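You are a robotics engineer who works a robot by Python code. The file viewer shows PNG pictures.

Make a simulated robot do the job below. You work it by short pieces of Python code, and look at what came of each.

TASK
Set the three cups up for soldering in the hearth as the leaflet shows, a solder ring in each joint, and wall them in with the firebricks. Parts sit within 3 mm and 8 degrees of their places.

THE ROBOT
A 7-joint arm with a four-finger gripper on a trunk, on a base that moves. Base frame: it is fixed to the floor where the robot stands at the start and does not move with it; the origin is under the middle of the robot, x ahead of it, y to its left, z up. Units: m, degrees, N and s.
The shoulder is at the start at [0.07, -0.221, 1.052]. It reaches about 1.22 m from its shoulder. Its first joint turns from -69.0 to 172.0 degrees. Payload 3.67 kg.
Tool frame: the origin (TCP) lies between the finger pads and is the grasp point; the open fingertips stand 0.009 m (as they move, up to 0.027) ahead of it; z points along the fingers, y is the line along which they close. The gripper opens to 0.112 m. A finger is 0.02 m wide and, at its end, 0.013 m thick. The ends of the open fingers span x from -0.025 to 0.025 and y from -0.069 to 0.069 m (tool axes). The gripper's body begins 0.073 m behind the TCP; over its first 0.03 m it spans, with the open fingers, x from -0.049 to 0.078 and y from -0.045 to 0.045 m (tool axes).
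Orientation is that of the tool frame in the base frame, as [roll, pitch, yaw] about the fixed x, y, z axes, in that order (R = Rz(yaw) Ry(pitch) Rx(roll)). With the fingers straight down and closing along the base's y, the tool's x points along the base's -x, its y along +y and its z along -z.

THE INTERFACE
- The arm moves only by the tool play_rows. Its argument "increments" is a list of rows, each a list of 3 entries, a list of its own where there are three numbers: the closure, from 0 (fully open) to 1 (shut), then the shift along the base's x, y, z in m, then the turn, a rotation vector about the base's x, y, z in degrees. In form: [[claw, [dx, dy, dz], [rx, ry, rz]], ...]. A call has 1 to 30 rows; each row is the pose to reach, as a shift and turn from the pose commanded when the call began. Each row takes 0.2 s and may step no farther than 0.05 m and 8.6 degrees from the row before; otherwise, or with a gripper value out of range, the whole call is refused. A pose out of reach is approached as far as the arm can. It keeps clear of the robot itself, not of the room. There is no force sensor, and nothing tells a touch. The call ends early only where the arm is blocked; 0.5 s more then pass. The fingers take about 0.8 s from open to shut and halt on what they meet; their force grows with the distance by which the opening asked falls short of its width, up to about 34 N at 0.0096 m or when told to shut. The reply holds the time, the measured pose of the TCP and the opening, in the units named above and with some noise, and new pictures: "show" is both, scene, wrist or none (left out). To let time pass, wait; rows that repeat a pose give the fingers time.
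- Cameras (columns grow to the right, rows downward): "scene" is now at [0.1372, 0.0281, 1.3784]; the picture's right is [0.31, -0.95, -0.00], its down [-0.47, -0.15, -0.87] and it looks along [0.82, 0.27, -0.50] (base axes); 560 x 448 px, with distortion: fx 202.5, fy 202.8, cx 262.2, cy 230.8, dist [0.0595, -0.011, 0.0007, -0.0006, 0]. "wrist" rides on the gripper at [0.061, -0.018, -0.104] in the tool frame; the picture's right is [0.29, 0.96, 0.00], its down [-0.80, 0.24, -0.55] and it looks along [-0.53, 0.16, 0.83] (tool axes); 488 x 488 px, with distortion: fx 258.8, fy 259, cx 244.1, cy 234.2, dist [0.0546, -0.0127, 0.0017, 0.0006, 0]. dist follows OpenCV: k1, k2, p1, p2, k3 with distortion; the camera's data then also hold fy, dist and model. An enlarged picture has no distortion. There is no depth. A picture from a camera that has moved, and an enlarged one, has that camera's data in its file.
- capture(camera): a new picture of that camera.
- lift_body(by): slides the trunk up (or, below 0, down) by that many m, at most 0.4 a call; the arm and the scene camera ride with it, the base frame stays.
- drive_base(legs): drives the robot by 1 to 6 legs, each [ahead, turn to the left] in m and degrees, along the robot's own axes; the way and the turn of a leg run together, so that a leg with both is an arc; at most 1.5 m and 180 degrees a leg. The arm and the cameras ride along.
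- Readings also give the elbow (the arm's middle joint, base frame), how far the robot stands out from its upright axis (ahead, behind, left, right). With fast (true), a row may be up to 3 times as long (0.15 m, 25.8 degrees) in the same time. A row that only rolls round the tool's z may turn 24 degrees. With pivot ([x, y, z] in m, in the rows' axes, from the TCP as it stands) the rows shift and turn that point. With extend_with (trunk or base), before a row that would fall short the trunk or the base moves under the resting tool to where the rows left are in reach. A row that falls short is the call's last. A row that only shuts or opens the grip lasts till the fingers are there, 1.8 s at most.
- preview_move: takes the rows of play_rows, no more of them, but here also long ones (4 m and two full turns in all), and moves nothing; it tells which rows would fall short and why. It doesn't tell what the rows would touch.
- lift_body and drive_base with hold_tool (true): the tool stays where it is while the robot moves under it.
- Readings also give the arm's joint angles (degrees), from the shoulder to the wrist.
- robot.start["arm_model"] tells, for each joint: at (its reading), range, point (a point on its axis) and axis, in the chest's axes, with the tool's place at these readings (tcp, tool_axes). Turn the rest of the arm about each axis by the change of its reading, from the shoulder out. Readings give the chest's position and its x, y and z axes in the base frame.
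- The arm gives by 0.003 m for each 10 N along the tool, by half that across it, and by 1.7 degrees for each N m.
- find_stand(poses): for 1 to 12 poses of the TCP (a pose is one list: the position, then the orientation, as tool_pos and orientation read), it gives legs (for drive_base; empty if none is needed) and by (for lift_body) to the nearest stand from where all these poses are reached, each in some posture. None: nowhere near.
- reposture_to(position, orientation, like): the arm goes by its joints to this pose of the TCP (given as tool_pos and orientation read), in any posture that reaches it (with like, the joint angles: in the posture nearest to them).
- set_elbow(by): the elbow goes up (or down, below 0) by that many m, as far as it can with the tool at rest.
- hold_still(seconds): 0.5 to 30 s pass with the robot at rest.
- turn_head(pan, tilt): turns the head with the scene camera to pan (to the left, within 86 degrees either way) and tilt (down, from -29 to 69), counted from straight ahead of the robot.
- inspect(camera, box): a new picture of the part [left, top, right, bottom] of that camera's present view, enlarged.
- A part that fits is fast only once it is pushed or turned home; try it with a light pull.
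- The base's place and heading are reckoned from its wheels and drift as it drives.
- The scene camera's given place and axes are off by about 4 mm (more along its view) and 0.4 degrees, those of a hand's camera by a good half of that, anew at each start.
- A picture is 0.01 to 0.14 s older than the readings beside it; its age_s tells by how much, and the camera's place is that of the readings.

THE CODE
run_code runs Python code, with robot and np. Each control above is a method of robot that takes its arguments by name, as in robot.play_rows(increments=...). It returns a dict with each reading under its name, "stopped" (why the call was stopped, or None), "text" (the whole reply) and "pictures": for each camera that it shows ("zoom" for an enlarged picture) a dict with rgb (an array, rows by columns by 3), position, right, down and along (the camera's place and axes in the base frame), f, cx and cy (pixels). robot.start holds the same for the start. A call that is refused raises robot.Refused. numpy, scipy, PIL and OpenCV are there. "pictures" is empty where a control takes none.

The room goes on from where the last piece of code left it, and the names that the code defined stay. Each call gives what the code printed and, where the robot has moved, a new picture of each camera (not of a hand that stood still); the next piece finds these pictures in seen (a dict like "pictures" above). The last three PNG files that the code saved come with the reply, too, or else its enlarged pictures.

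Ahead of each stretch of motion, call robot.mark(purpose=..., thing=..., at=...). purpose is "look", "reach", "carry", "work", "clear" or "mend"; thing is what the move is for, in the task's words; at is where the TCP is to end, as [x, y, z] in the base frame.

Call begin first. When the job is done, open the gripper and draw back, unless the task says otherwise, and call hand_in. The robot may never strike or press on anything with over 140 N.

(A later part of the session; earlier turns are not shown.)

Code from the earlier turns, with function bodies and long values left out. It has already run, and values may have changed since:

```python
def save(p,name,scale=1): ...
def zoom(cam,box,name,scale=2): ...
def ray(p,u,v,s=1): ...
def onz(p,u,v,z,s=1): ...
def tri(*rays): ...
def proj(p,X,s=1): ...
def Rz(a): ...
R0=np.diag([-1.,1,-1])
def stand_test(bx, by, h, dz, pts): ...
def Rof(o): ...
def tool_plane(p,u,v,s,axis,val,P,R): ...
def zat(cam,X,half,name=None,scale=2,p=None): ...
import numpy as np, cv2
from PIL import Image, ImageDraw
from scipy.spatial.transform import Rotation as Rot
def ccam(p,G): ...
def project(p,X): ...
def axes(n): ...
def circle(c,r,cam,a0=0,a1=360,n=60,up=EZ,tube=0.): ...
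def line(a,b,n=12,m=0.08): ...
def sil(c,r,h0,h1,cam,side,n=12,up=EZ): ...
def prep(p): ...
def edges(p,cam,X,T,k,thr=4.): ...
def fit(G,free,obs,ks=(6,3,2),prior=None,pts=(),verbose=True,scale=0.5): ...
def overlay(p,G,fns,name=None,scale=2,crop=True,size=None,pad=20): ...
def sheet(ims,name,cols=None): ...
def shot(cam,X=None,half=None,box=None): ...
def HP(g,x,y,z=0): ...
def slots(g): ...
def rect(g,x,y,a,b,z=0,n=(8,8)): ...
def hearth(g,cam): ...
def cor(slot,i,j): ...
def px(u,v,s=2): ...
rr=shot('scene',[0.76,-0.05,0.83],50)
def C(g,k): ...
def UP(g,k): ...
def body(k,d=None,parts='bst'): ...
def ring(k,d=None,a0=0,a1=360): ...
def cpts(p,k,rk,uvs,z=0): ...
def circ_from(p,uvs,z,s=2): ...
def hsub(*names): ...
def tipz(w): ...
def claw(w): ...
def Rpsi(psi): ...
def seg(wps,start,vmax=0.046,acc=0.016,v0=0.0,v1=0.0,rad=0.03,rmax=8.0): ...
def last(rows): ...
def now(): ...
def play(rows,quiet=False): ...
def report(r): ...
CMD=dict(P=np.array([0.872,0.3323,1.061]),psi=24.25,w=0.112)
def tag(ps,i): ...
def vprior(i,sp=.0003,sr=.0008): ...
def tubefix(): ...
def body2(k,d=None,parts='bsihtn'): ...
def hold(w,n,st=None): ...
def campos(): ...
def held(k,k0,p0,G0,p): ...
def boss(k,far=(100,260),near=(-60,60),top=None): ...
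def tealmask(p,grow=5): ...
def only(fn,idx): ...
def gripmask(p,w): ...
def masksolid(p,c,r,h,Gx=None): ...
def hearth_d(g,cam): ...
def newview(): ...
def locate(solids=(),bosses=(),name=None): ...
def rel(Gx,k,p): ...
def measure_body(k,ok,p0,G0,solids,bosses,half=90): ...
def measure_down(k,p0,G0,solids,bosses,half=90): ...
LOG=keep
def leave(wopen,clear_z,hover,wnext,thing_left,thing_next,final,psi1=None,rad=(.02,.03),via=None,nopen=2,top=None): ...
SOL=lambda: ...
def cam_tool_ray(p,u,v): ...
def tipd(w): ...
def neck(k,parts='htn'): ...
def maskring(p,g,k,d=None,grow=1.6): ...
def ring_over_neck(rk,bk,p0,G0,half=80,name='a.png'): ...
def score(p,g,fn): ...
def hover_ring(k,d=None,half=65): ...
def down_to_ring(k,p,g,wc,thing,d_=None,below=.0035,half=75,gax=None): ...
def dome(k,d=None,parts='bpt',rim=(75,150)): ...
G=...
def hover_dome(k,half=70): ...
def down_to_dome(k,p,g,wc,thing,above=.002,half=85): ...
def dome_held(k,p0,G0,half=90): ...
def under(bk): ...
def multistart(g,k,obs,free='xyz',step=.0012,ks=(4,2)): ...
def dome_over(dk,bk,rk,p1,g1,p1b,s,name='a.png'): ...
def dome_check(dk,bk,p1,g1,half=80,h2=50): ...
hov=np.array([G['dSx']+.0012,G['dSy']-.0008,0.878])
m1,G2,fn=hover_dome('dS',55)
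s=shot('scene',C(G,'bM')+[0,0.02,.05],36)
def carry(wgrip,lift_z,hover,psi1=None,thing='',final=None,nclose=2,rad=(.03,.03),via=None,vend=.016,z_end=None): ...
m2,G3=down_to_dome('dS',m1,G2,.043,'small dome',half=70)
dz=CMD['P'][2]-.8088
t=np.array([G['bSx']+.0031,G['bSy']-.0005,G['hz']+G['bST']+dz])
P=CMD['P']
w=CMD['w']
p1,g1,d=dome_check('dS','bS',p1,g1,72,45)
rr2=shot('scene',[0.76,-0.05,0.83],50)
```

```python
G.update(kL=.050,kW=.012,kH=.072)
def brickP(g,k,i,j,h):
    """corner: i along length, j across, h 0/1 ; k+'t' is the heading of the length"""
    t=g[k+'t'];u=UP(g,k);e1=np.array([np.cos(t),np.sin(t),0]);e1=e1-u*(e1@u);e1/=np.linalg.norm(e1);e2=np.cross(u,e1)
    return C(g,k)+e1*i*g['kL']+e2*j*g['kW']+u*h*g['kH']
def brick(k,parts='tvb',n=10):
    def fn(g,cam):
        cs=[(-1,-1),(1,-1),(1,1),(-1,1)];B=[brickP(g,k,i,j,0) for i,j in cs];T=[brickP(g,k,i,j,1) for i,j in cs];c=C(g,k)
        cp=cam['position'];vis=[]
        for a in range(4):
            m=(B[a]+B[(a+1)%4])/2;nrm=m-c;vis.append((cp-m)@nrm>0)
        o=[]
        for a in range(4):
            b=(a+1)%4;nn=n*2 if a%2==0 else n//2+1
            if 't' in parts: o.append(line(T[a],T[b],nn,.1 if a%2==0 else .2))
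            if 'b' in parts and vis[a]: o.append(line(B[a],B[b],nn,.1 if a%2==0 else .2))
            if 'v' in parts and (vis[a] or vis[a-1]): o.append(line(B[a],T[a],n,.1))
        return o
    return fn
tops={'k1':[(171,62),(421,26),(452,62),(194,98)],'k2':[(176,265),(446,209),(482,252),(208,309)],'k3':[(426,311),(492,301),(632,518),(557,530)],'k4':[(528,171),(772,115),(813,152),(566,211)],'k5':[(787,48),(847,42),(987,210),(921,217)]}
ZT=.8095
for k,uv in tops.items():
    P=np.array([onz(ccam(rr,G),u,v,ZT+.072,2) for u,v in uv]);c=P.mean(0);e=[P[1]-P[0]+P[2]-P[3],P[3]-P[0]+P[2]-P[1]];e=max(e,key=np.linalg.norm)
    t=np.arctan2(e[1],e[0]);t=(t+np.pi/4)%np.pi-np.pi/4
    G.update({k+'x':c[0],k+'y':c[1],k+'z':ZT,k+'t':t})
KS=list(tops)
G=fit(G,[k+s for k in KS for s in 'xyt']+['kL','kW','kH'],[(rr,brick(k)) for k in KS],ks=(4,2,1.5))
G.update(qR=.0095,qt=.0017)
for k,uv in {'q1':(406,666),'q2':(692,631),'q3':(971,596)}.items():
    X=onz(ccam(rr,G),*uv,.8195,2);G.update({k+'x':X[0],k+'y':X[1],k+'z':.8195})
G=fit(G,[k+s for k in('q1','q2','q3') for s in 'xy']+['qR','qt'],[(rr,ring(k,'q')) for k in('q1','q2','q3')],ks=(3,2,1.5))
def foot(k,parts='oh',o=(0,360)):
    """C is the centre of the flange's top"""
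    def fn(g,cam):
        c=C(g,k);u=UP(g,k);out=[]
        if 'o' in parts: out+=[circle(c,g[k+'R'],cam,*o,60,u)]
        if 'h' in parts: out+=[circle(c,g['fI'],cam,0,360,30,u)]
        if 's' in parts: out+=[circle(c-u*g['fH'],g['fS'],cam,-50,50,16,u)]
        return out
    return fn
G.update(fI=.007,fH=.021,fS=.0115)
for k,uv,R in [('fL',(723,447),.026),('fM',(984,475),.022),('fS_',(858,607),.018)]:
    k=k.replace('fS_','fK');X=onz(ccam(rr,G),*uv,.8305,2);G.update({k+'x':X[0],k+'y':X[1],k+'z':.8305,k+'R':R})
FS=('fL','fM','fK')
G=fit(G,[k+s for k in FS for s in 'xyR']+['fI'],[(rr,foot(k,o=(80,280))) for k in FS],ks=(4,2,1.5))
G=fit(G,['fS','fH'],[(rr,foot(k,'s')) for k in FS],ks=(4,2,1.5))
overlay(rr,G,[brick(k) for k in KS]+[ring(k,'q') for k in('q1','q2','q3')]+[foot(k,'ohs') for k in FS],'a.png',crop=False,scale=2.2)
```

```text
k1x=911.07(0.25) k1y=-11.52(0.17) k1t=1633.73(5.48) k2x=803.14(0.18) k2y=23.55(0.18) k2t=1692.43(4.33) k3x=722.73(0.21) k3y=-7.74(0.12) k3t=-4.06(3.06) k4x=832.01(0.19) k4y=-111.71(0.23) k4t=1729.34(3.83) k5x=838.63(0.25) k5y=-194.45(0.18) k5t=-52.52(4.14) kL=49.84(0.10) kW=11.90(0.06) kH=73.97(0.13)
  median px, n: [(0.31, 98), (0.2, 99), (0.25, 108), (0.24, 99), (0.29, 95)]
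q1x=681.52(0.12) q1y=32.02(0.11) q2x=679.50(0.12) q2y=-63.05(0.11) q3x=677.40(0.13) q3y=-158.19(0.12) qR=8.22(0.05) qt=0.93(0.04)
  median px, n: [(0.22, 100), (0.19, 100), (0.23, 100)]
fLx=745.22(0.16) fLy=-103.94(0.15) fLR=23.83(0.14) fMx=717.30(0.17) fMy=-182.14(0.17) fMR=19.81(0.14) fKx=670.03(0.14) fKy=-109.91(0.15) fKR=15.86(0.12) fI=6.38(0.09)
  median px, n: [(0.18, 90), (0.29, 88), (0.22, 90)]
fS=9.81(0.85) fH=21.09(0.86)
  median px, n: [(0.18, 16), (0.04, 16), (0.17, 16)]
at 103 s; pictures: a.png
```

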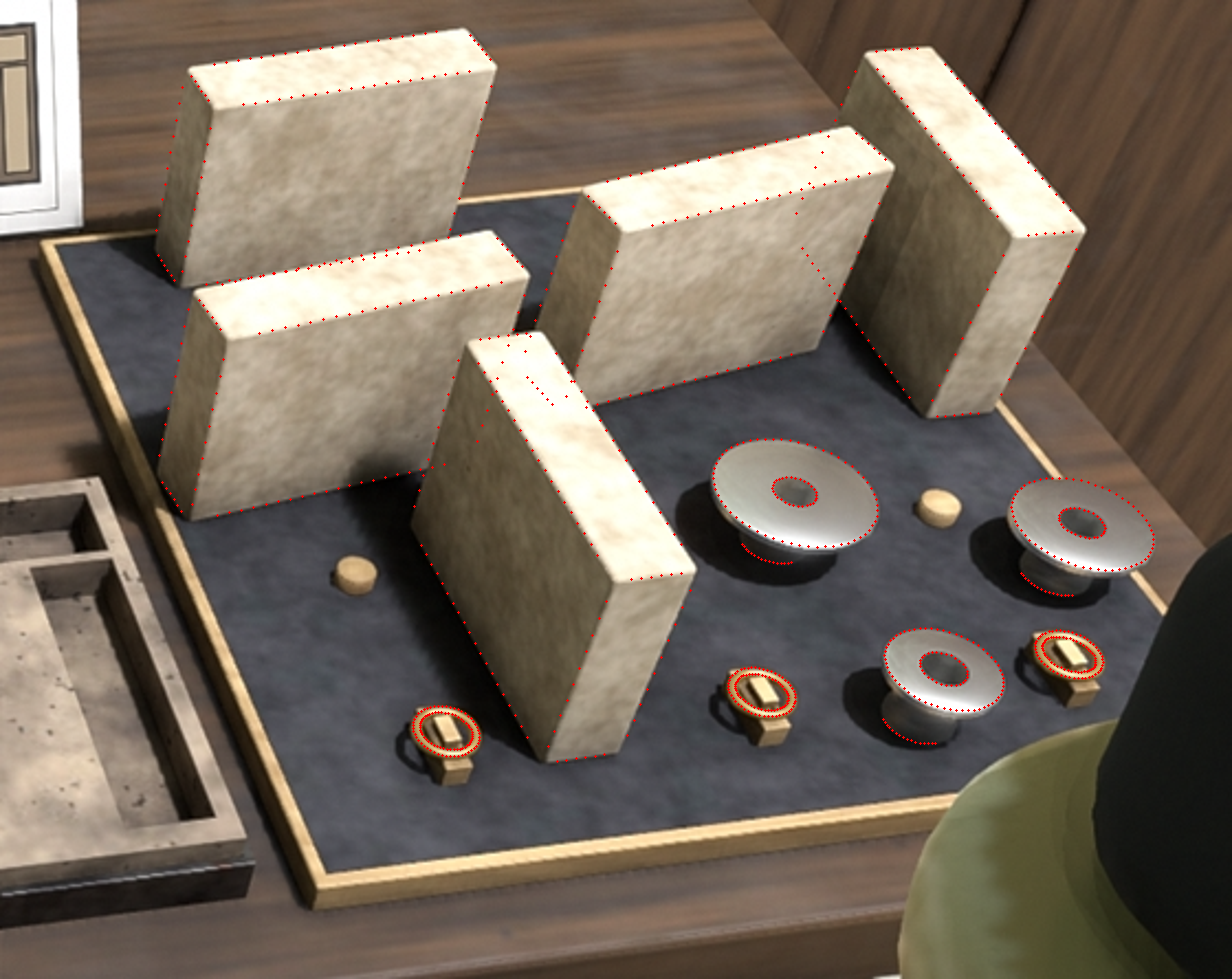

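```python
G.update(qR=.0085,qt=.0015)
hov=np.array([G['q1x']+.001,G['q1y']+.001,0.924])
r=leave(.051,.945,hov,.026,'the small dome','small solder ring (left one)',[hov[0],hov[1],.843],psi1=-91,top=.945,rad=(.015,.015))
W=shot('wrist');print(Rpsi(CMD['psi']).T@(W['position']-CMD['P']))
m1=shot('wrist',C(G,'q1'),41);mk=shot('wrist',box=[90,60,370,340])
sheet([overlay(m1,G,[ring('q1','q')],size=600,crop=False),overlay(mk,G,[brick('k3')],size=600,crop=False)],'a.png')
```

```text
t 107.8 cmd [0.6825 0.033  0.924 ] psi -91.0 | read-cmd mm [-0.7  0.1  0.5] deg [ 0.1 -0.1  0.1] | width 0.0259 asked 0.0260 | q [161.0, -1.4, -47.2, 139.2, 29.3, -31.9, 44.4] chest z 1.0513
[ 0.0609 -0.0189 -0.1027]
at 108 s; pictures: scene, wrist, a.png
```

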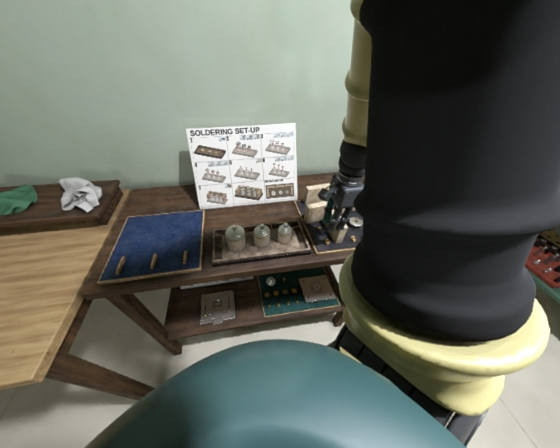

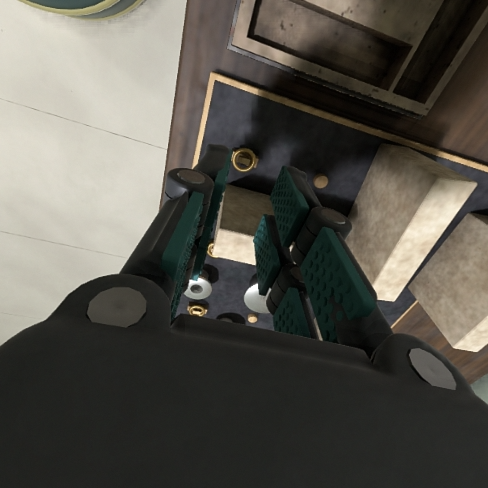

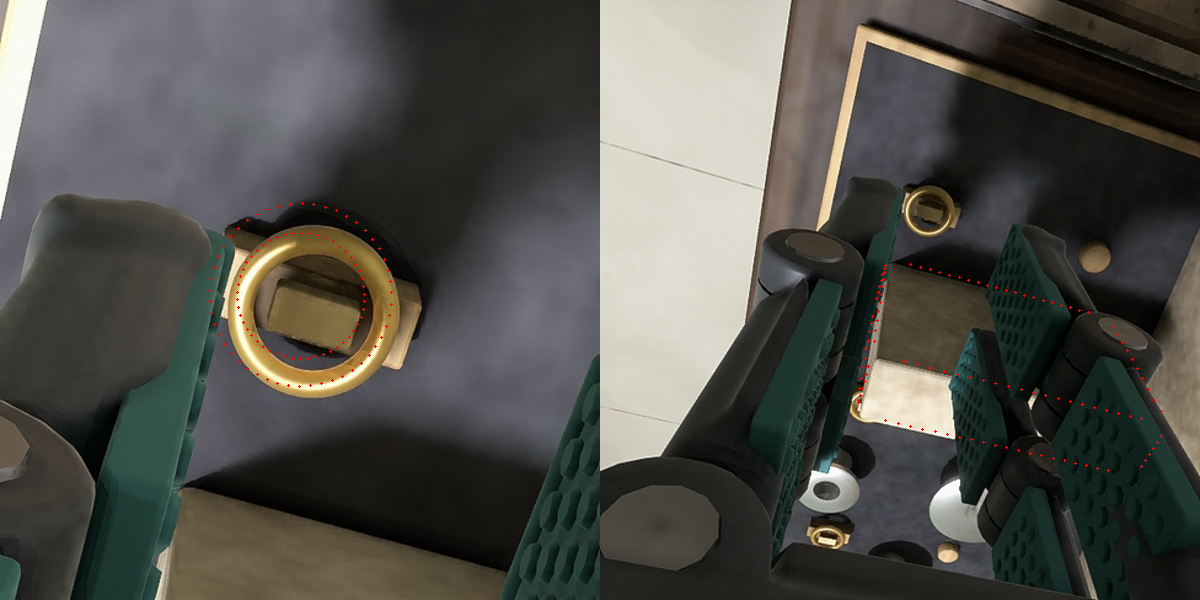

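```python
G['q1z']=.8186;G['q1x']+=.0012;G['q1y']-=.0015
tealmask(m1,3)
G2=fit(G,['q1x','q1y'],[(m1,ring('q1','q'))],ks=(14,7,3),verbose=0)
G2=fit(G2,['q1x','q1y','qR','qt'],[(m1,ring('q1','q'))],ks=(3,2,1.5))
c=ccam(m1,G);s_=600/488
print('bar top corners',[np.round(onz(c,u,v,.8171,s_)-C(G2,'q1'),4)[:2] for u,v in[(421,312),(405,369),(222,312),(240,255)]])
print('brick foot',[np.round(onz(c,u,v,.8088,s_)-C(G2,'q1'),4)[:2] for u,v in[(182,489),(505,570)]])
c=ccam(mk,G);print('brick top edge',[np.round(onz(c,u,v,.8835,s_)-C(G2,'q1'),4)[:2] for u,v in[(277,359),(352,374),(261,419),(352,436)]])
sg=shot('scene',CMD['P']+[0,0,.02],30)
k1=shot('wrist',box=[150,140,240,230]);k2=shot('wrist',box=[275,165,365,255])
sheet([Image.fromarray(sg['rgb']).resize((1120,890),Image.BICUBIC)],'a.png');sheet([k1,k2],'b.png')
```

```text
q1x=682.88(0.04) q1y=30.74(0.05) qR=8.57(0.03) qt=1.49(0.03)
  median px, n: [(0.45, 52)]
bar top corners [array([0.0121, 0.0027]), array([ 0.0124, -0.0041]), array([-0.0093, -0.0034]), array([-0.0089,  0.0032])]
brick foot [array([-0.0082, -0.0286]), array([ 0.0334, -0.0281])]
brick top edge [array([-0.0083, -0.0276]), array([ 0.015 , -0.0266]), array([-0.0081, -0.0515]), array([ 0.0223, -0.0503])]
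at 108 s; pictures: a.png, b.png
```

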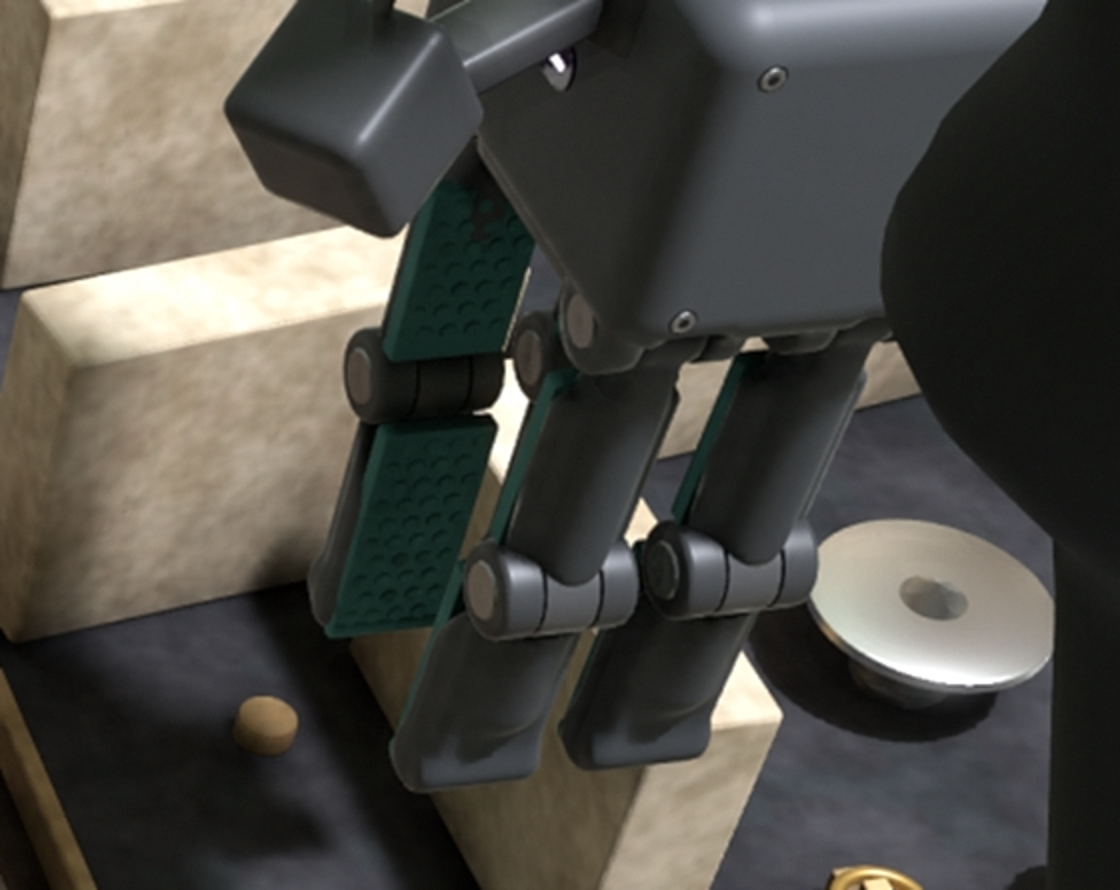

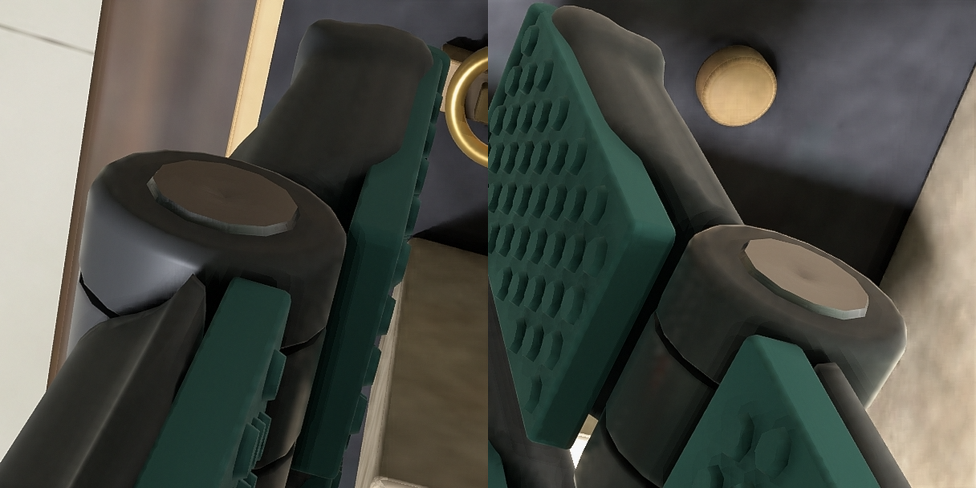

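```python
Rt=Rpsi(CMD['psi']);cw=ccam(k1,G)['position']
for a,b in[((k1,(224,197)),(482,590)),((k2,(318,279)),(358,376))]:
    X,e=tri(ray(ccam(a[0],G),*a[1]),ray(ccam(sg,G),*b,2));print(Rt.T@(X-cw)+[.0617,-.0189,-.1033],e)
d1=Rt.T@ray(ccam(k1,G),224,197)[1];d2=Rt.T@ray(ccam(k2,G),318,279)[1]
for half in(.024,.025,.026): print(half,d2*((half+.0189)/d2[1])+[.0617,-.0189,-.1033],d1*(d2[2]*(half+.0189)/d2[1]/d1[2])+[.0617,-.0189,-.1033])
print('ring rel cam (tool axes)',Rt.T@(C(G2,'q1')-cw))
Image.new('RGB',(8,8)).save('a.png')
```

```text
[ 0.0257 -0.0262 -0.0188] [0.5, 0.5]
[ 0.0246  0.0285 -0.0169] [0.5, 0.5]
0.024 [ 0.0277  0.024  -0.025 ] [ 0.0278 -0.0257 -0.025 ]
0.025 [ 0.0269  0.025  -0.0232] [ 0.027  -0.0259 -0.0232]
0.026 [ 0.0261  0.026  -0.0214] [ 0.0262 -0.026  -0.0214]
ring rel cam (tool axes) [-0.0637  0.0193  0.2082]
at 108 s; pictures: a.png
```

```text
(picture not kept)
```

```python
mot2=r'''
def pl(a): return np.array(a,float) if np.ndim(a) else np.array([a,0.])
def Rpsi(a):
    a=pl(a);return Rz(a[0])@Rot.from_euler('y',-a[1],degrees=True).as_matrix()@R0
def seg(wps,start,vmax=0.046,acc=0.016,rad=0.03,rmax=8.0):
    K=[np.r_[start[0],pl(start[1]),start[2]]]+[np.r_[w[0],pl(w[1]),w[2]] for w in wps]
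    VL=[w[3] if len(w)>3 else vmax for w in wps]
    D=[K[0]];V=[VL[0]];prev=K[0];I=[1]
    def lin(a,b,v,i):
        for t in np.linspace(0,1,60)[1:]: D.append(a+(b-a)*t);V.append(v);I.append(i)
    for i in range(1,len(K)):
        if i<len(K)-1:
            l0=np.linalg.norm((K[i]-K[i-1])[:3]);l1=np.linalg.norm((K[i+1]-K[i])[:3])
            rr=rad[i-1] if np.ndim(rad) else rad
            a=K[i]+(K[i-1]-K[i])*min(rr/max(l0,1e-9),0.5);b=K[i]+(K[i+1]-K[i])*min(rr/max(l1,1e-9),0.5)
            lin(prev,a,VL[i-1],i)
            for t in np.linspace(0,1,60)[1:]: D.append((1-t)**2*a+2*t*(1-t)*K[i]+t*t*b);V.append(VL[i-1]*(1-t)+VL[i]*t);I.append(i)
            prev=b
        else: lin(prev,K[i],VL[i-1],i)
    D=np.array(D);V=np.array(V);d=np.diff(D,axis=0)
    ds=np.maximum(np.linalg.norm(d[:,:3],axis=1),np.linalg.norm(d[:,3:5],axis=1)*vmax/rmax)+1e-9
    v=V.copy();v[0]=v[-1]=1e-4
    for i in range(1,len(v)): v[i]=min(v[i],np.sqrt(v[i-1]**2+2*acc*ds[i-1]))
    for i in range(len(v)-2,-1,-1): v[i]=min(v[i],np.sqrt(v[i+1]**2+2*acc*ds[i]))
    T=np.r_[0,np.cumsum(2*ds/(v[1:]+v[:-1]))];n=max(1,int(np.ceil(T[-1])))
    ts=np.linspace(0,T[-1],n+1)[1:];Q=np.stack([np.interp(ts,T,D[:,j]) for j in range(5)],1)
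    ii=np.minimum(np.searchsorted(T,ts),len(I)-1)
    return [(K[I[j]][5],q[:3],q[3:5]) for q,j in zip(Q,ii)]
def play(rows,quiet=False):
    r=None
    for i in range(0,len(rows),30):
        ch=rows[i:i+30];Rc=Rpsi(CMD['psi'])
        inc=[[claw(w),[float(x) for x in P-CMD['P']],[float(x) for x in Rot.from_matrix(Rpsi(psi)@Rc.T).as_rotvec(degrees=True)]] for w,P,psi in ch]
        r=robot.play_rows(increments=inc)
        CMD.update(P=np.array(ch[-1][1]),psi=pl(ch[-1][2]),w=ch[-1][0])
        LOG.append((dict(CMD),{k:v for k,v in r.items() if k!='pictures'}))
        if r['stopped']: print('STOPPED',r['text']);raise RuntimeError('stopped')
    if not quiet: report(r)
    return r
def report(r):
    e=Rot.from_matrix(Rof(r['orientation'])@Rpsi(CMD['psi']).T).as_rotvec(degrees=True)
    print('t',r['time_s'],'cmd',CMD['P'],'psi',pl(CMD['psi']),'| read-cmd mm',np.round((np.array(r['tool_pos'])-CMD['P'])*1e3,1),'deg',np.round(e,2),'| width',r['gripper_width'],'asked %.4f'%CMD['w'],'| q',r['joint angles'])
CC=np.array([.0617,-.0189,-.1033])
def intool(g,k,p):
    """place of part k in the tool frame, from picture p"""
    return Rpsi(CMD['psi']).T@(C(g,k)-ccam(p,g)['position'])+CC
def aim(g,k,p,psi,v):
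    """TCP command that brings part k to v in the tool frame"""
    return CMD['P']+Rpsi(CMD['psi'])@intool(g,k,p)-Rpsi(psi)@np.array(v)
'''
open('mot2.py','w').write(mot2);exec(mot2)
G.update({k:G2[k] for k in('q1x','q1y','qR','qt')})
ps=(-91,5);v=[0,0,tipz(.018)-.0032]
t=aim(G2,'q1',m1,ps,v);print(t)
robot.mark(purpose='reach',thing='small solder ring (left one)',at=[float(x) for x in t])
r=play(seg([(t+[0,.002,.055],ps,.026,.02),(t+[0,.001,.011],ps,.026,.016)],now(),rad=.01,acc=.01))
def see_q(k,g0,half=41):
    p=shot('wrist',C(g0,k),half);tealmask(p,3);fn=ring(k,'q')
    best=None
    for dx in(-.0015,0,.0015):
        for dy in(-.0015,0,.0015):
            h=dict(g0);h[k+'x']+=dx;h[k+'y']+=dy;h=fit(h,[k+'x',k+'y'],[(p,fn)],ks=(10,5,3),verbose=0);h=fit(h,[k+s for s in 'xyz'],[(p,fn)],ks=(3,2),verbose=0,prior={k+'z':(g0[k+'z'],.001)});sc=score(p,h,fn)
            if best is None or sc>best[0]: best=(sc,h)
    h=fit(best[1],[k+s for s in 'xyz'],[(p,fn)],ks=(2,1.5),prior={k+'z':(g0[k+'z'],.001)})
    print('in tool',intool(h,k,p),'score',best[0]);return p,h
m2,G3=see_q('q1',G)
sg=shot('scene',C(G,'q1')+[0,0,.03],30)
sheet([overlay(m2,G3,[ring('q1','q')],size=488,crop=False),sg],'a.png')
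```

```text
[0.683  0.033  0.8423]
t 109.4 cmd [0.683  0.034  0.8533] psi [-91.   5.] | read-cmd mm [-0.2  1.5  0.5] deg [ 0.2  -0.1  -0.09] | width 0.0259 asked 0.0260 | q [154.3, 3.1, -42.0, 141.1, 32.7, -18.8, 44.3]
q1x=682.58(0.05) q1y=29.90(0.17) q1z=817.83(0.29)
  median px, n: [(0.35, 64)]
in tool [-0.0008  0.0007  0.0361] score 32.26472212294227
at 109 s; pictures: scene, wrist, a.png
```

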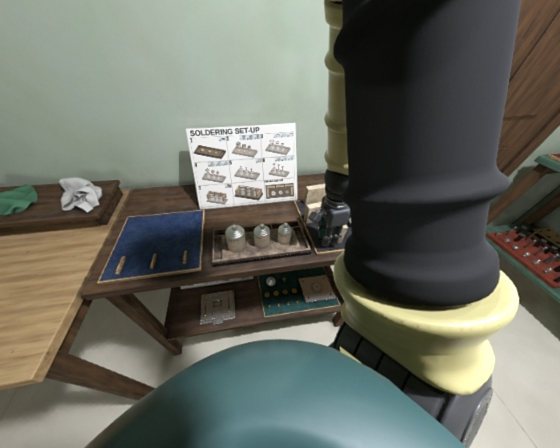

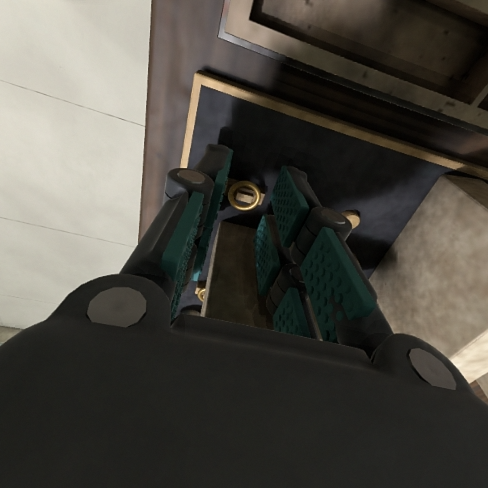

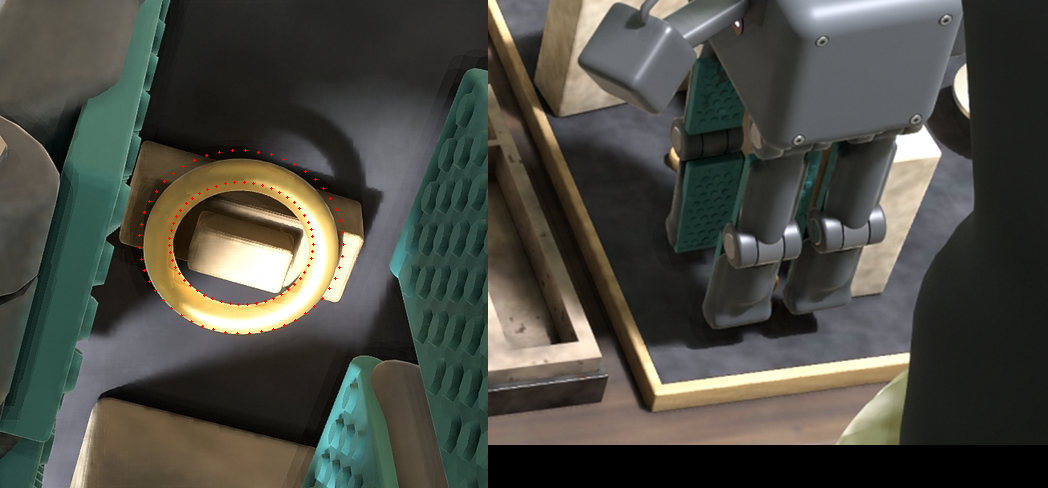

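```python
def search(p,g,k,fn,rxy=.003,rz=.002,step=.00015,zs=.0005,cap=25.):
    cam=ccam(p,g);cs=fn(g,cam);X=np.vstack([c[0] for c in cs]);T=np.vstack([c[1] for c in cs])
    u=project(cam,X);t=project(cam,X+1e-4*T)-u;t/=np.linalg.norm(t,axis=1)[:,None];n=np.stack([-t[:,1],t[:,0]],1)
    if '_d' not in p:
        im=cv2.GaussianBlur(p['rgb'].astype(np.float32),(0,0),1.0);p['_d']=(cv2.Sobel(im,-1,1,0,ksize=3)/8,cv2.Sobel(im,-1,0,1,ksize=3)/8)
    gx,gy=p['_d'];H,W=gx.shape[:2];best=(-1,None)
    a=np.arange(-rxy,rxy+1e-9,step);O=np.array(np.meshgrid(a,a)).reshape(2,-1).T
    for dz in (np.arange(-rz,rz+1e-9,zs) if rz else [0]):
        D=np.c_[O,np.full(len(O),dz)];U=project(cam,(X[None]+D[:,None]).reshape(-1,3)).reshape(len(D),-1,2).round().astype(int)
        ok=(U[...,0]>=0)&(U[...,0]<W)&(U[...,1]>=0)&(U[...,1]<H);x=np.clip(U[...,0],0,W-1);y=np.clip(U[...,1],0,H-1)
        if p.get('mask') is not None: ok&=~p['mask'][y,x]
        m=np.linalg.norm(gx[y,x]*n[None,:,0,None]+gy[y,x]*n[None,:,1,None],axis=-1)
        s=(np.sqrt(np.minimum(m,cap))*ok).sum(1);i=s.argmax()
        if s[i]>best[0]: best=(s[i],D[i])
    h=dict(g)
    for j,a_ in enumerate('xyz'): h[k+a_]+=best[1][j]
    return h
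def see_q(k,g0,half=41,p=None,free='xyz'):
    if p is None: p=shot('wrist',C(g0,k),half);tealmask(p,3)
    fn=ring(k,'q');h=search(p,g0,k,fn,rz=.003)
    h=fit(h,[k+s for s in free],[(p,fn)],ks=(3,2,1.5))
    print('in tool',intool(h,k,p),'score',score(p,h,fn));return p,h
m2,G3=see_q('q1',G,p=m2)
_,G2b=see_q('q1',G,p=m1)
sheet([overlay(m2,G3,[ring('q1','q')],size=400),overlay(m1,G2b,[ring('q1','q')],size=400)],'a.png')
```

```text
q1x=683.37(0.04) q1y=26.55(0.13) q1z=812.56(0.24)
  median px, n: [(0.55, 88)]
in tool [-0.0036  0.0016  0.0417] score 33.219056442058545
q1x=683.38(0.08) q1y=30.36(0.29) q1z=816.86(0.82)
  median px, n: [(0.63, 61)]
in tool [0.0162 0.0009 0.1115] score 22.342633375912854
at 109 s; pictures: a.png
```

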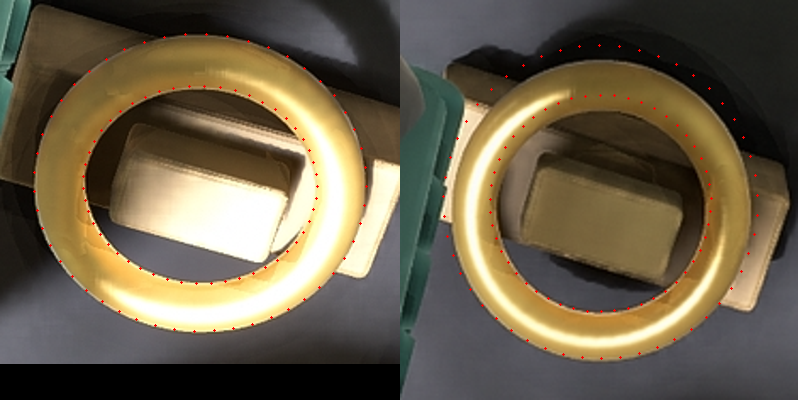

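```python
g=dict(G);g.update(qR=.0082,qt=.0015,q1z=.8186)
for p in(m1,m2):
    h=search(p,g,'q1',ring('q1','q'),rz=0);h=fit(h,['q1x','q1y','qR','qt'],[(p,ring('q1','q'))],ks=(4,2.5,1.5))
    if p is m1: ha=h
G3=h;print(intool(G3,'q1',m2))
c=ccam(m2,G);print('bar',[np.round(onz(c,u,v,.8171)-C(G3,'q1'),4)[:2] for u,v in[(363,236),(341,301),(120,240)]],'brick foot',[np.round(onz(c,u,v,.8088)-C(G3,'q1'),4)[:2] for u,v in[(98,398),(315,447)]])
sheet([overlay(m2,G3,[ring('q1','q')],size=400),overlay(m1,ha,[ring('q1','q')],size=400)],'a.png')
```

```text
q1x=683.36(0.02) q1y=30.43(0.02) qR=8.09(0.01) qt=1.50(0.01)
  median px, n: [(0.14, 100)]
q1x=682.49(0.02) q1y=29.91(0.02) qR=8.13(0.01) qt=1.50(0.01)
  median px, n: [(0.17, 99)]
[-0.0008  0.0006  0.0354]
bar [array([0.0114, 0.004 ]), array([ 0.0117, -0.0037]), array([-0.0115, -0.0033])] brick foot [array([-0.0089, -0.0287]), array([ 0.0168, -0.0283])]
at 109 s; pictures: a.png
```

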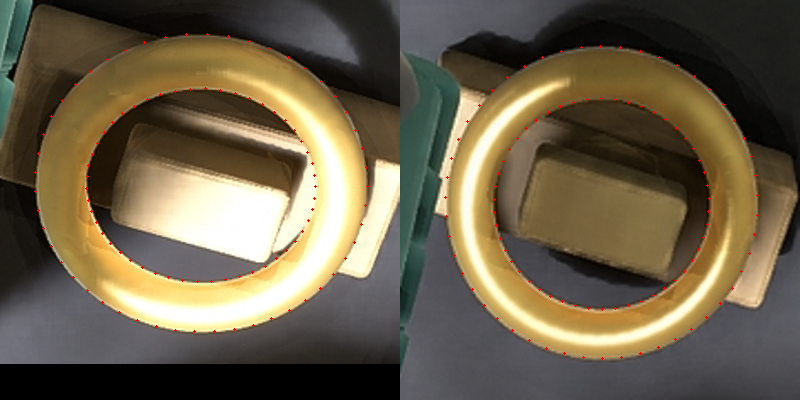

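```python
G.update(qR=.00811,qt=.0015,q1x=G3['q1x'],q1y=G3['q1y'])
v=np.array([0,0,tipz(.017)-.0034])
t=aim(G3,'q1',m2,ps,v);print(t-CMD['P'])
r=play(seg([(t+[0,0,.005],ps,.026,.008),(t,ps,.026,.006)],now(),rad=.002,acc=.008))
m3,G4=see_q('q1',G)
e=intool(G4,'q1',m3)-v;print('error',e*1e3)
sheet([overlay(m3,G4,[ring('q1','q')],size=488,crop=False)],'a.png')
assert np.abs(e[:2]).max()<.001 and abs(e[2])<.0012
r=play(hold(.0125,3))
m4,G5=see_q('q1',G4,free='xyzab')
sheet([overlay(m3,G4,[ring('q1','q')],size=488,crop=False),overlay(m4,G5,[ring('q1','q')],size=488,crop=False)],'a.png')
```

```text
[ 0.0006 -0.0019 -0.0121]
t 110.3 cmd [0.6836 0.0321 0.8412] psi [-91.   5.] | read-cmd mm [-0.9 -0.5 -0.1] deg [ 0.2  -0.1  -0.09] | width 0.0259 asked 0.0260 | q [153.5, 4.9, -41.4, 141.0, 33.1, -16.9, 43.9]
q1x=683.11(0.03) q1y=30.77(0.09) q1z=816.83(0.16)
  median px, n: [(0.21, 100)]
in tool [ 0.0007 -0.0002  0.0227] score 74.95729629930624
error [ 0.7395 -0.1992 -0.3493]
t 111.3 cmd [0.6836 0.0321 0.8412] psi [-91.   5.] | read-cmd mm [-1.  -0.5 -0.1] deg [ 0.3  -0.01 -0.1 ] | width 0.0234 asked 0.0125 | q [153.5, 4.9, -41.5, 141.0, 33.0, -17.0, 43.9]
q1x=683.28(0.04) q1y=30.77(0.16) q1z=816.87(0.26) q1a=-0.12(5.99) q1b=2.80(6.23)
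  median px, n: [(0.2, 99)]
in tool [0.0009 0.0001 0.0228] score 76.08232899089445
at 111 s; pictures: scene, wrist, a.png
```

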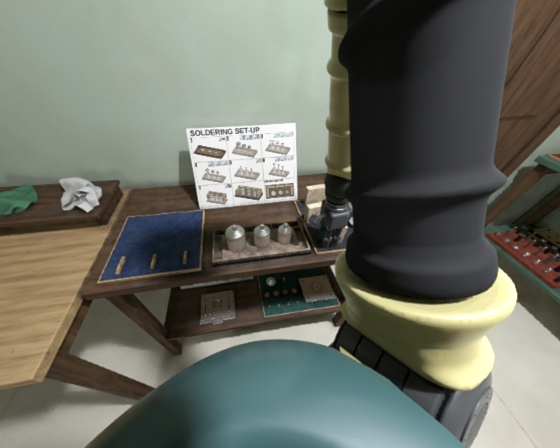

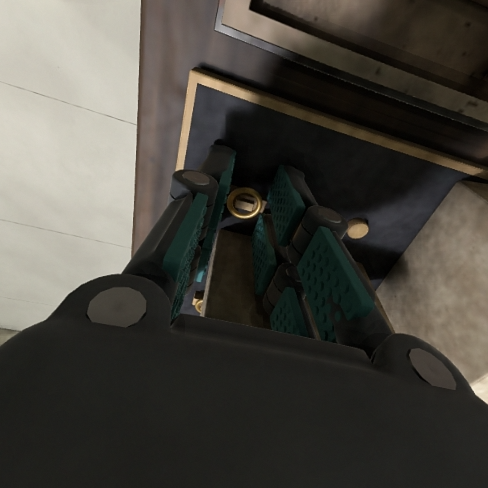

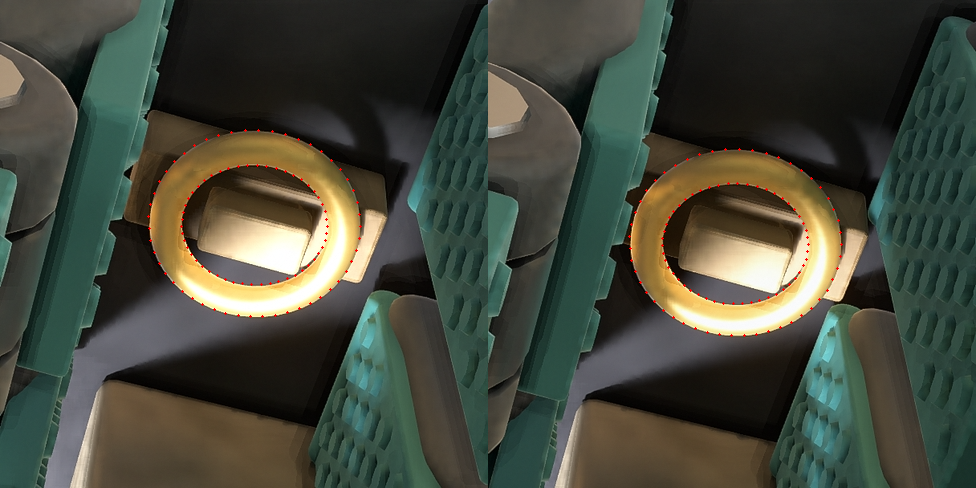

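```python
Rt=Rpsi(CMD['psi']);z=shot('wrist',box=[222,185,292,255]);c=ccam(z,G)
big=Image.fromarray(z['rgb']).resize((976,976),Image.BICUBIC);a=np.asarray(big).astype(float);big=Image.fromarray((255*(a/255)**.6).astype(np.uint8));big.save('a.png')
```

```text
at 111 s; pictures: a.png
```

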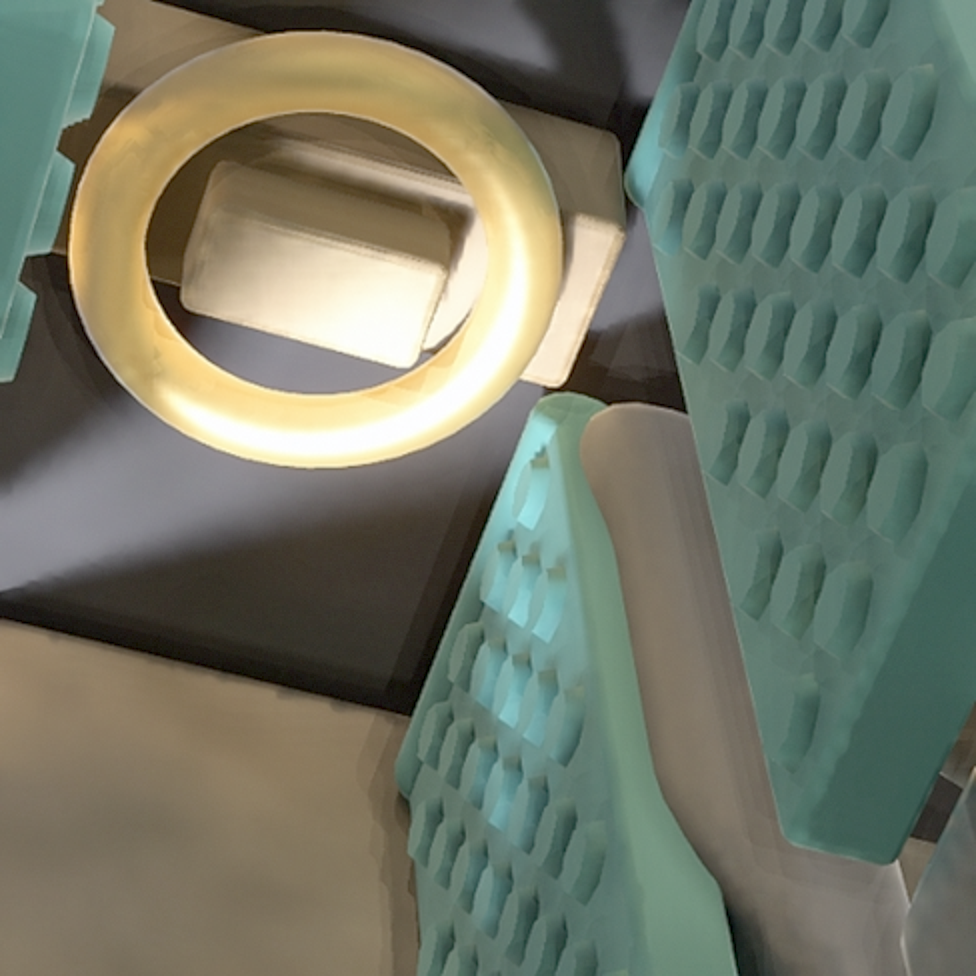

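```python
def on_toolz(c,u,v,zt,s=1):
    o,d=ray(c,u,v,s);d=Rpsi(CMD['psi']).T@d;return CC+d*(zt-CC[2])/d[2]
tz=tipz(.0234)
for n_,uv in[('near finger inner tip',(632,195)),('near finger outer side',(690,0)),('far finger inner tip',(540,397)),('far finger outer tip',(400,790))]: print(n_,on_toolz(c,*uv,tz,2)*1e3)
for n_,uv,zt in[('bar near corner',(624,232),.0228+.0015-.0003),('bar far corner',(560,386),.0228+.0015+.0004)]: print(n_,on_toolz(c,*uv,zt,2)*1e3)
Image.new('RGB',(8,8)).save('a.png')
```

```text
near finger inner tip [ 5.2933 11.8636 26.8317]
near finger outer side [13.7063 11.2073 26.8317]
far finger inner tip [-4.4047 11.3364 26.8317]
far finger outer tip [-24.8732  11.8412  26.8317]
bar near corner [ 4.9319 11.4332 24.    ]
bar far corner [-2.6098 11.4486 24.7   ]
at 111 s; pictures: a.png
```

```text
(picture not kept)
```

```python
P=CMD['P'].copy();t=P+Rpsi(ps)@np.array([.0008,0,-.0007])
robot.mark(purpose='mend',thing='small solder ring (fingers caught its rest; centre them)',at=[float(x) for x in t])
r=play([(.028,P,ps),(.028,P,ps),(.028,t,ps)])
m3,G4=see_q('q1',G4)
e=intool(G4,'q1',m3);print(e*1e3)
assert -.0004<e[0]<.0006
r=play(hold(.0125,3))
m4,G5=see_q('q1',G4,free='xyzab')
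sheet([overlay(m3,G4,[ring('q1','q')],size=488,crop=False),overlay(m4,G5,[ring('q1','q')],size=488,crop=False)],'a.png')
```

```text
t 112.5 cmd [0.6836 0.033  0.8418] psi [-91.   5.] | read-cmd mm [-1.7  0.1  0.9] deg [-0.2  0.   0.1] | width 0.0278 asked 0.0280 | q [153.3, 4.3, -41.4, 141.1, 33.1, -17.1, 44.1]
q1x=682.75(0.03) q1y=29.78(0.10) q1z=818.66(0.16)
  median px, n: [(0.16, 100)]
in tool [-0.0008  0.0006  0.0232] score 77.97791512278178
[-0.8008  0.5698 23.2444]
Traceback (most recent call last):
  File "code71", line 6, in <module>
    assert -.0004<e[0]<.0006
           ^^^^^^^^^^^^^^^^^
AssertionError
at 112 s; pictures: scene, wrist, 349_zoom.png
```

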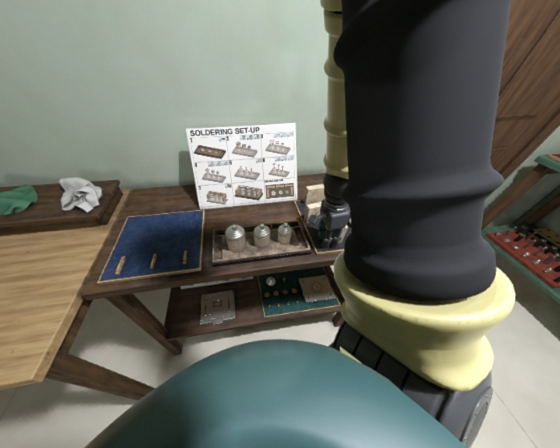

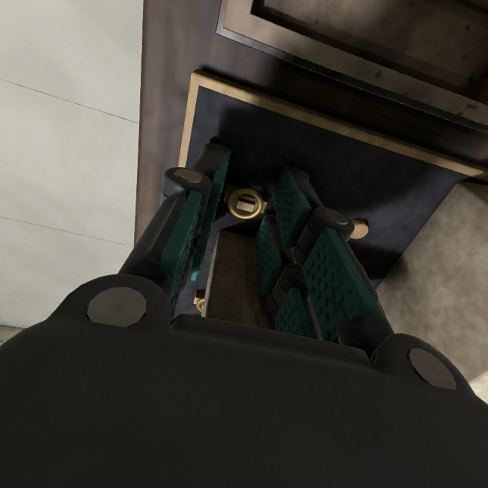

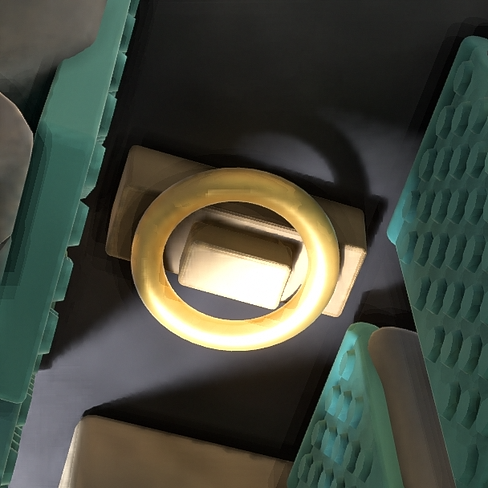

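```python
t=np.array([.6836,.0327,.8416])
r=play([(.028,t+[0,.0005,.004],ps),(.028,t+[0,.0005,.006],ps),(.028,t+[0,.0002,.004],ps),(.028,t+[0,0,.001],ps),(.028,t,ps)])
m3,G4=see_q('q1',G4)
e=intool(G4,'q1',m3);print(e*1e3)
sheet([overlay(m3,G4,[ring('q1','q')],size=488,crop=False)],'a.png')
if -.0003<e[0]<.0005:
    r=play(hold(.0125,3))
    m4,G5=see_q('q1',G4,free='xyzab')
    sheet([overlay(m3,G4,[ring('q1','q')],size=488,crop=False),overlay(m4,G5,[ring('q1','q')],size=488,crop=False)],'a.png')
```

```text
t 113.8 cmd [0.6836 0.0327 0.8416] psi [-91.   5.] | read-cmd mm [ 0.4  1.7 -0.4] deg [-0.2   0.1   0.09] | width 0.0278 asked 0.0280 | q [153.2, 4.4, -41.3, 141.0, 33.1, -17.0, 44.1]
q1x=683.19(0.03) q1y=30.60(0.10) q1z=819.43(0.16)
  median px, n: [(0.2, 99)]
in tool [-0.0006 -0.0003  0.0225] score 75.17686023473573
[-0.5583 -0.2933 22.5498]
at 114 s; pictures: scene, wrist, a.png
```

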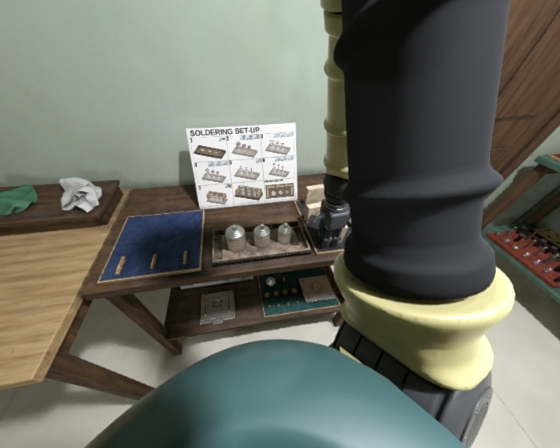

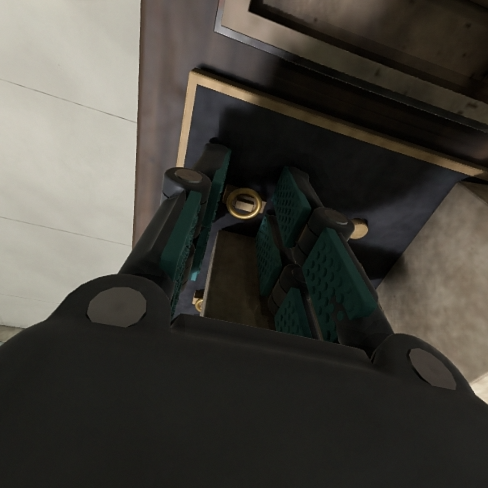

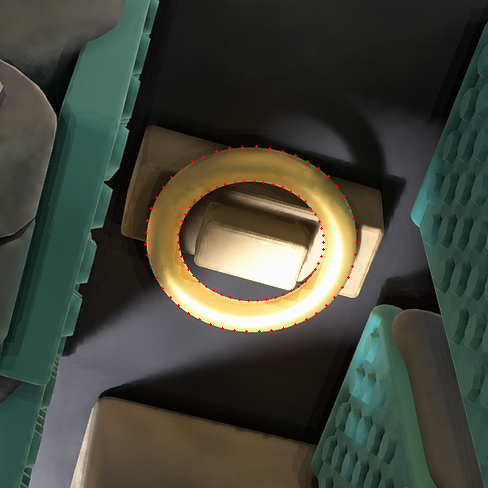

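```python
t=CMD['P']+[0,-.0006,.0002]
r=play([(.028,t,ps)])
m3,G4=see_q('q1',G4)
e=intool(G4,'q1',m3);print(e*1e3)
sheet([overlay(m3,G4,[ring('q1','q')],size=488,crop=False)],'a.png')
if -.00035<e[0]<.0005:
    r=play(hold(.0125,3))
    m4,G5=see_q('q1',G4,free='xyzab')
    sheet([overlay(m3,G4,[ring('q1','q')],size=488,crop=False),overlay(m4,G5,[ring('q1','q')],size=488,crop=False)],'a.png')
```

```text
t 114.1 cmd [0.6836 0.0321 0.8418] psi [-91.   5.] | read-cmd mm [ 0.4  2.3 -0.7] deg [-0.2   0.1   0.09] | width 0.0278 asked 0.0280 | q [153.2, 4.4, -41.3, 141.0, 33.1, -17.0, 44.1]
q1x=683.19(0.03) q1y=30.63(0.10) q1z=819.36(0.16)
  median px, n: [(0.18, 99)]
in tool [-0.0005 -0.0003  0.0226] score 77.11125952329029
[-0.5172 -0.2987 22.6205]
at 114 s; pictures: scene, wrist, a.png
```

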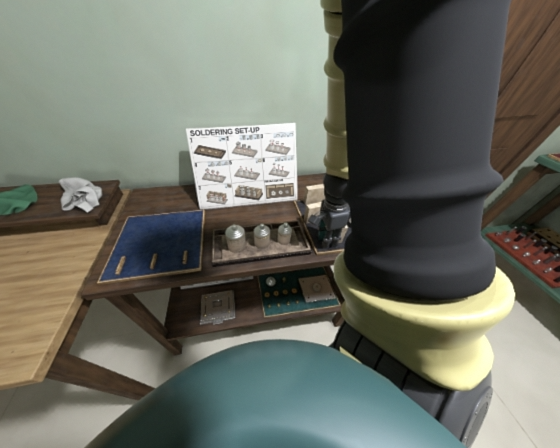

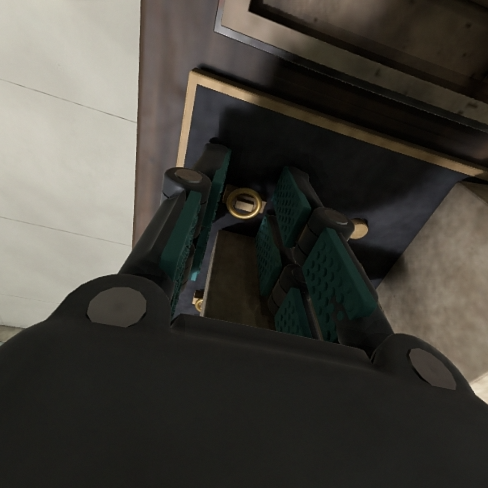

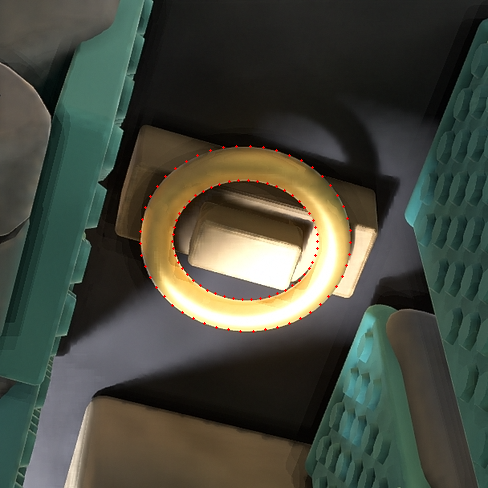

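```python
r=play(hold(.028,2))
m3,G4=see_q('q1',G4)
e=intool(G4,'q1',m3);print(e*1e3)
sheet([overlay(m3,G4,[ring('q1','q')],size=488,crop=False)],'a.png')
if -.00035<e[0]<.0005:
    r=play(hold(.0125,3))
    m4,G5=see_q('q1',G4,free='xyzab')
    sheet([overlay(m3,G4,[ring('q1','q')],size=488,crop=False),overlay(m4,G5,[ring('q1','q')],size=488,crop=False)],'a.png')
```

```text
t 114.6 cmd [0.6836 0.0321 0.8418] psi [-91.   5.] | read-cmd mm [ 0.4  2.3 -0.7] deg [-0.2  0.   0.1] | width 0.0278 asked 0.0280 | q [153.2, 4.4, -41.3, 141.0, 33.1, -17.0, 44.1]
q1x=683.21(0.03) q1y=30.63(0.10) q1z=819.36(0.16)
  median px, n: [(0.19, 100)]
in tool [-0.0005 -0.0003  0.0226] score 76.08915169471078
[-0.5182 -0.2805 22.616 ]
at 115 s; pictures: scene, wrist, a.png
```

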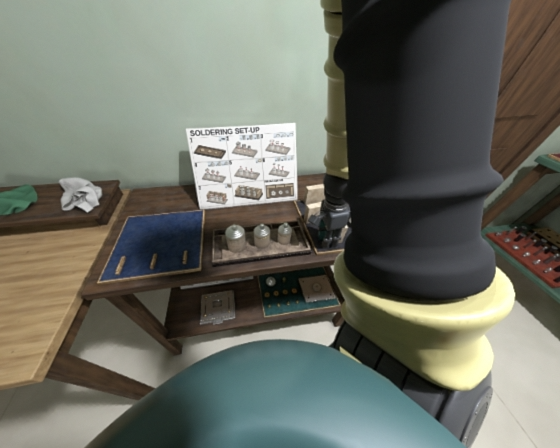

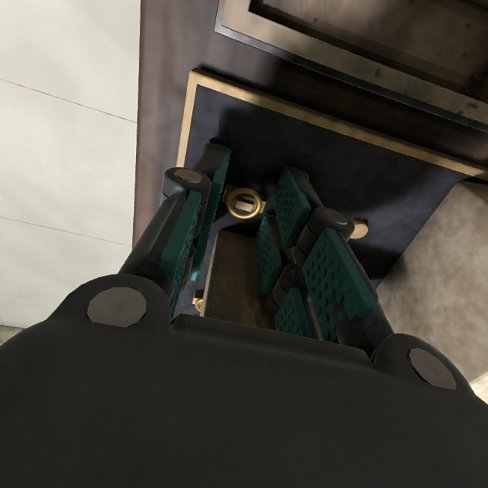

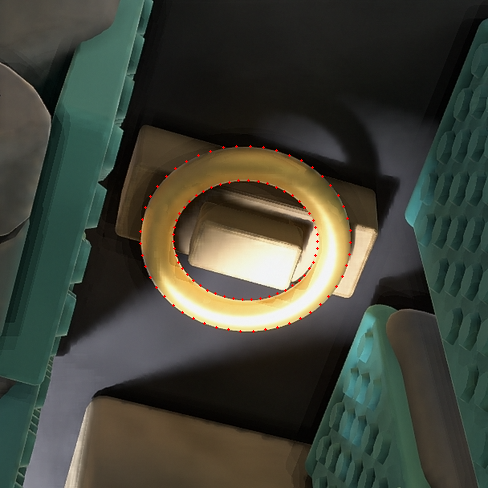

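```python
t=np.array([.6836,.0320,.8425])
r=play([(.028,t+[0,.0003,.004],ps),(.028,t+[0,.0003,.006],ps),(.028,t+[0,.0002,.004],ps),(.028,t+[0,0,.001],ps),(.028,t,ps)])
m3,G4=see_q('q1',G4)
e=intool(G4,'q1',m3);print(e*1e3)
sheet([overlay(m3,G4,[ring('q1','q')],size=488,crop=False)],'a.png')
if -.0003<e[0]<.0006:
    r=play(hold(.0125,3))
    m4,G5=see_q('q1',G4,free='xyzab')
    sheet([overlay(m3,G4,[ring('q1','q')],size=488,crop=False),overlay(m4,G5,[ring('q1','q')],size=488,crop=False)],'a.png')
```

```text
t 115.8 cmd [0.6836 0.032  0.8425] psi [-91.   5.] | read-cmd mm [-0.9  0.4  1. ] deg [-0.2   0.1   0.09] | width 0.0278 asked 0.0280 | q [153.3, 4.2, -41.5, 141.0, 33.0, -17.3, 44.1]
q1x=681.57(0.03) q1y=30.33(0.10) q1z=818.93(0.16)
  median px, n: [(0.19, 99)]
in tool [ 0.0003 -0.0007  0.024 ] score 74.63040117782585
[ 0.2955 -0.7322 23.9755]
t 116.8 cmd [0.6836 0.032  0.8425] psi [-91.   5.] | read-cmd mm [-0.5 -1.1  0.3] deg [-0.3   0.1   0.09] | width 0.0234 asked 0.0125 | q [153.2, 4.2, -41.5, 141.0, 33.0, -17.2, 44.1]
q1x=683.74(0.04) q1y=29.83(0.16) q1z=819.01(0.27) q1a=1.86(6.02) q1b=3.71(6.20)
  median px, n: [(0.2, 100)]
in tool [ 0.0003 -0.0003  0.0237] score 76.73423989024639
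at 117 s; pictures: scene, wrist, a.png
```

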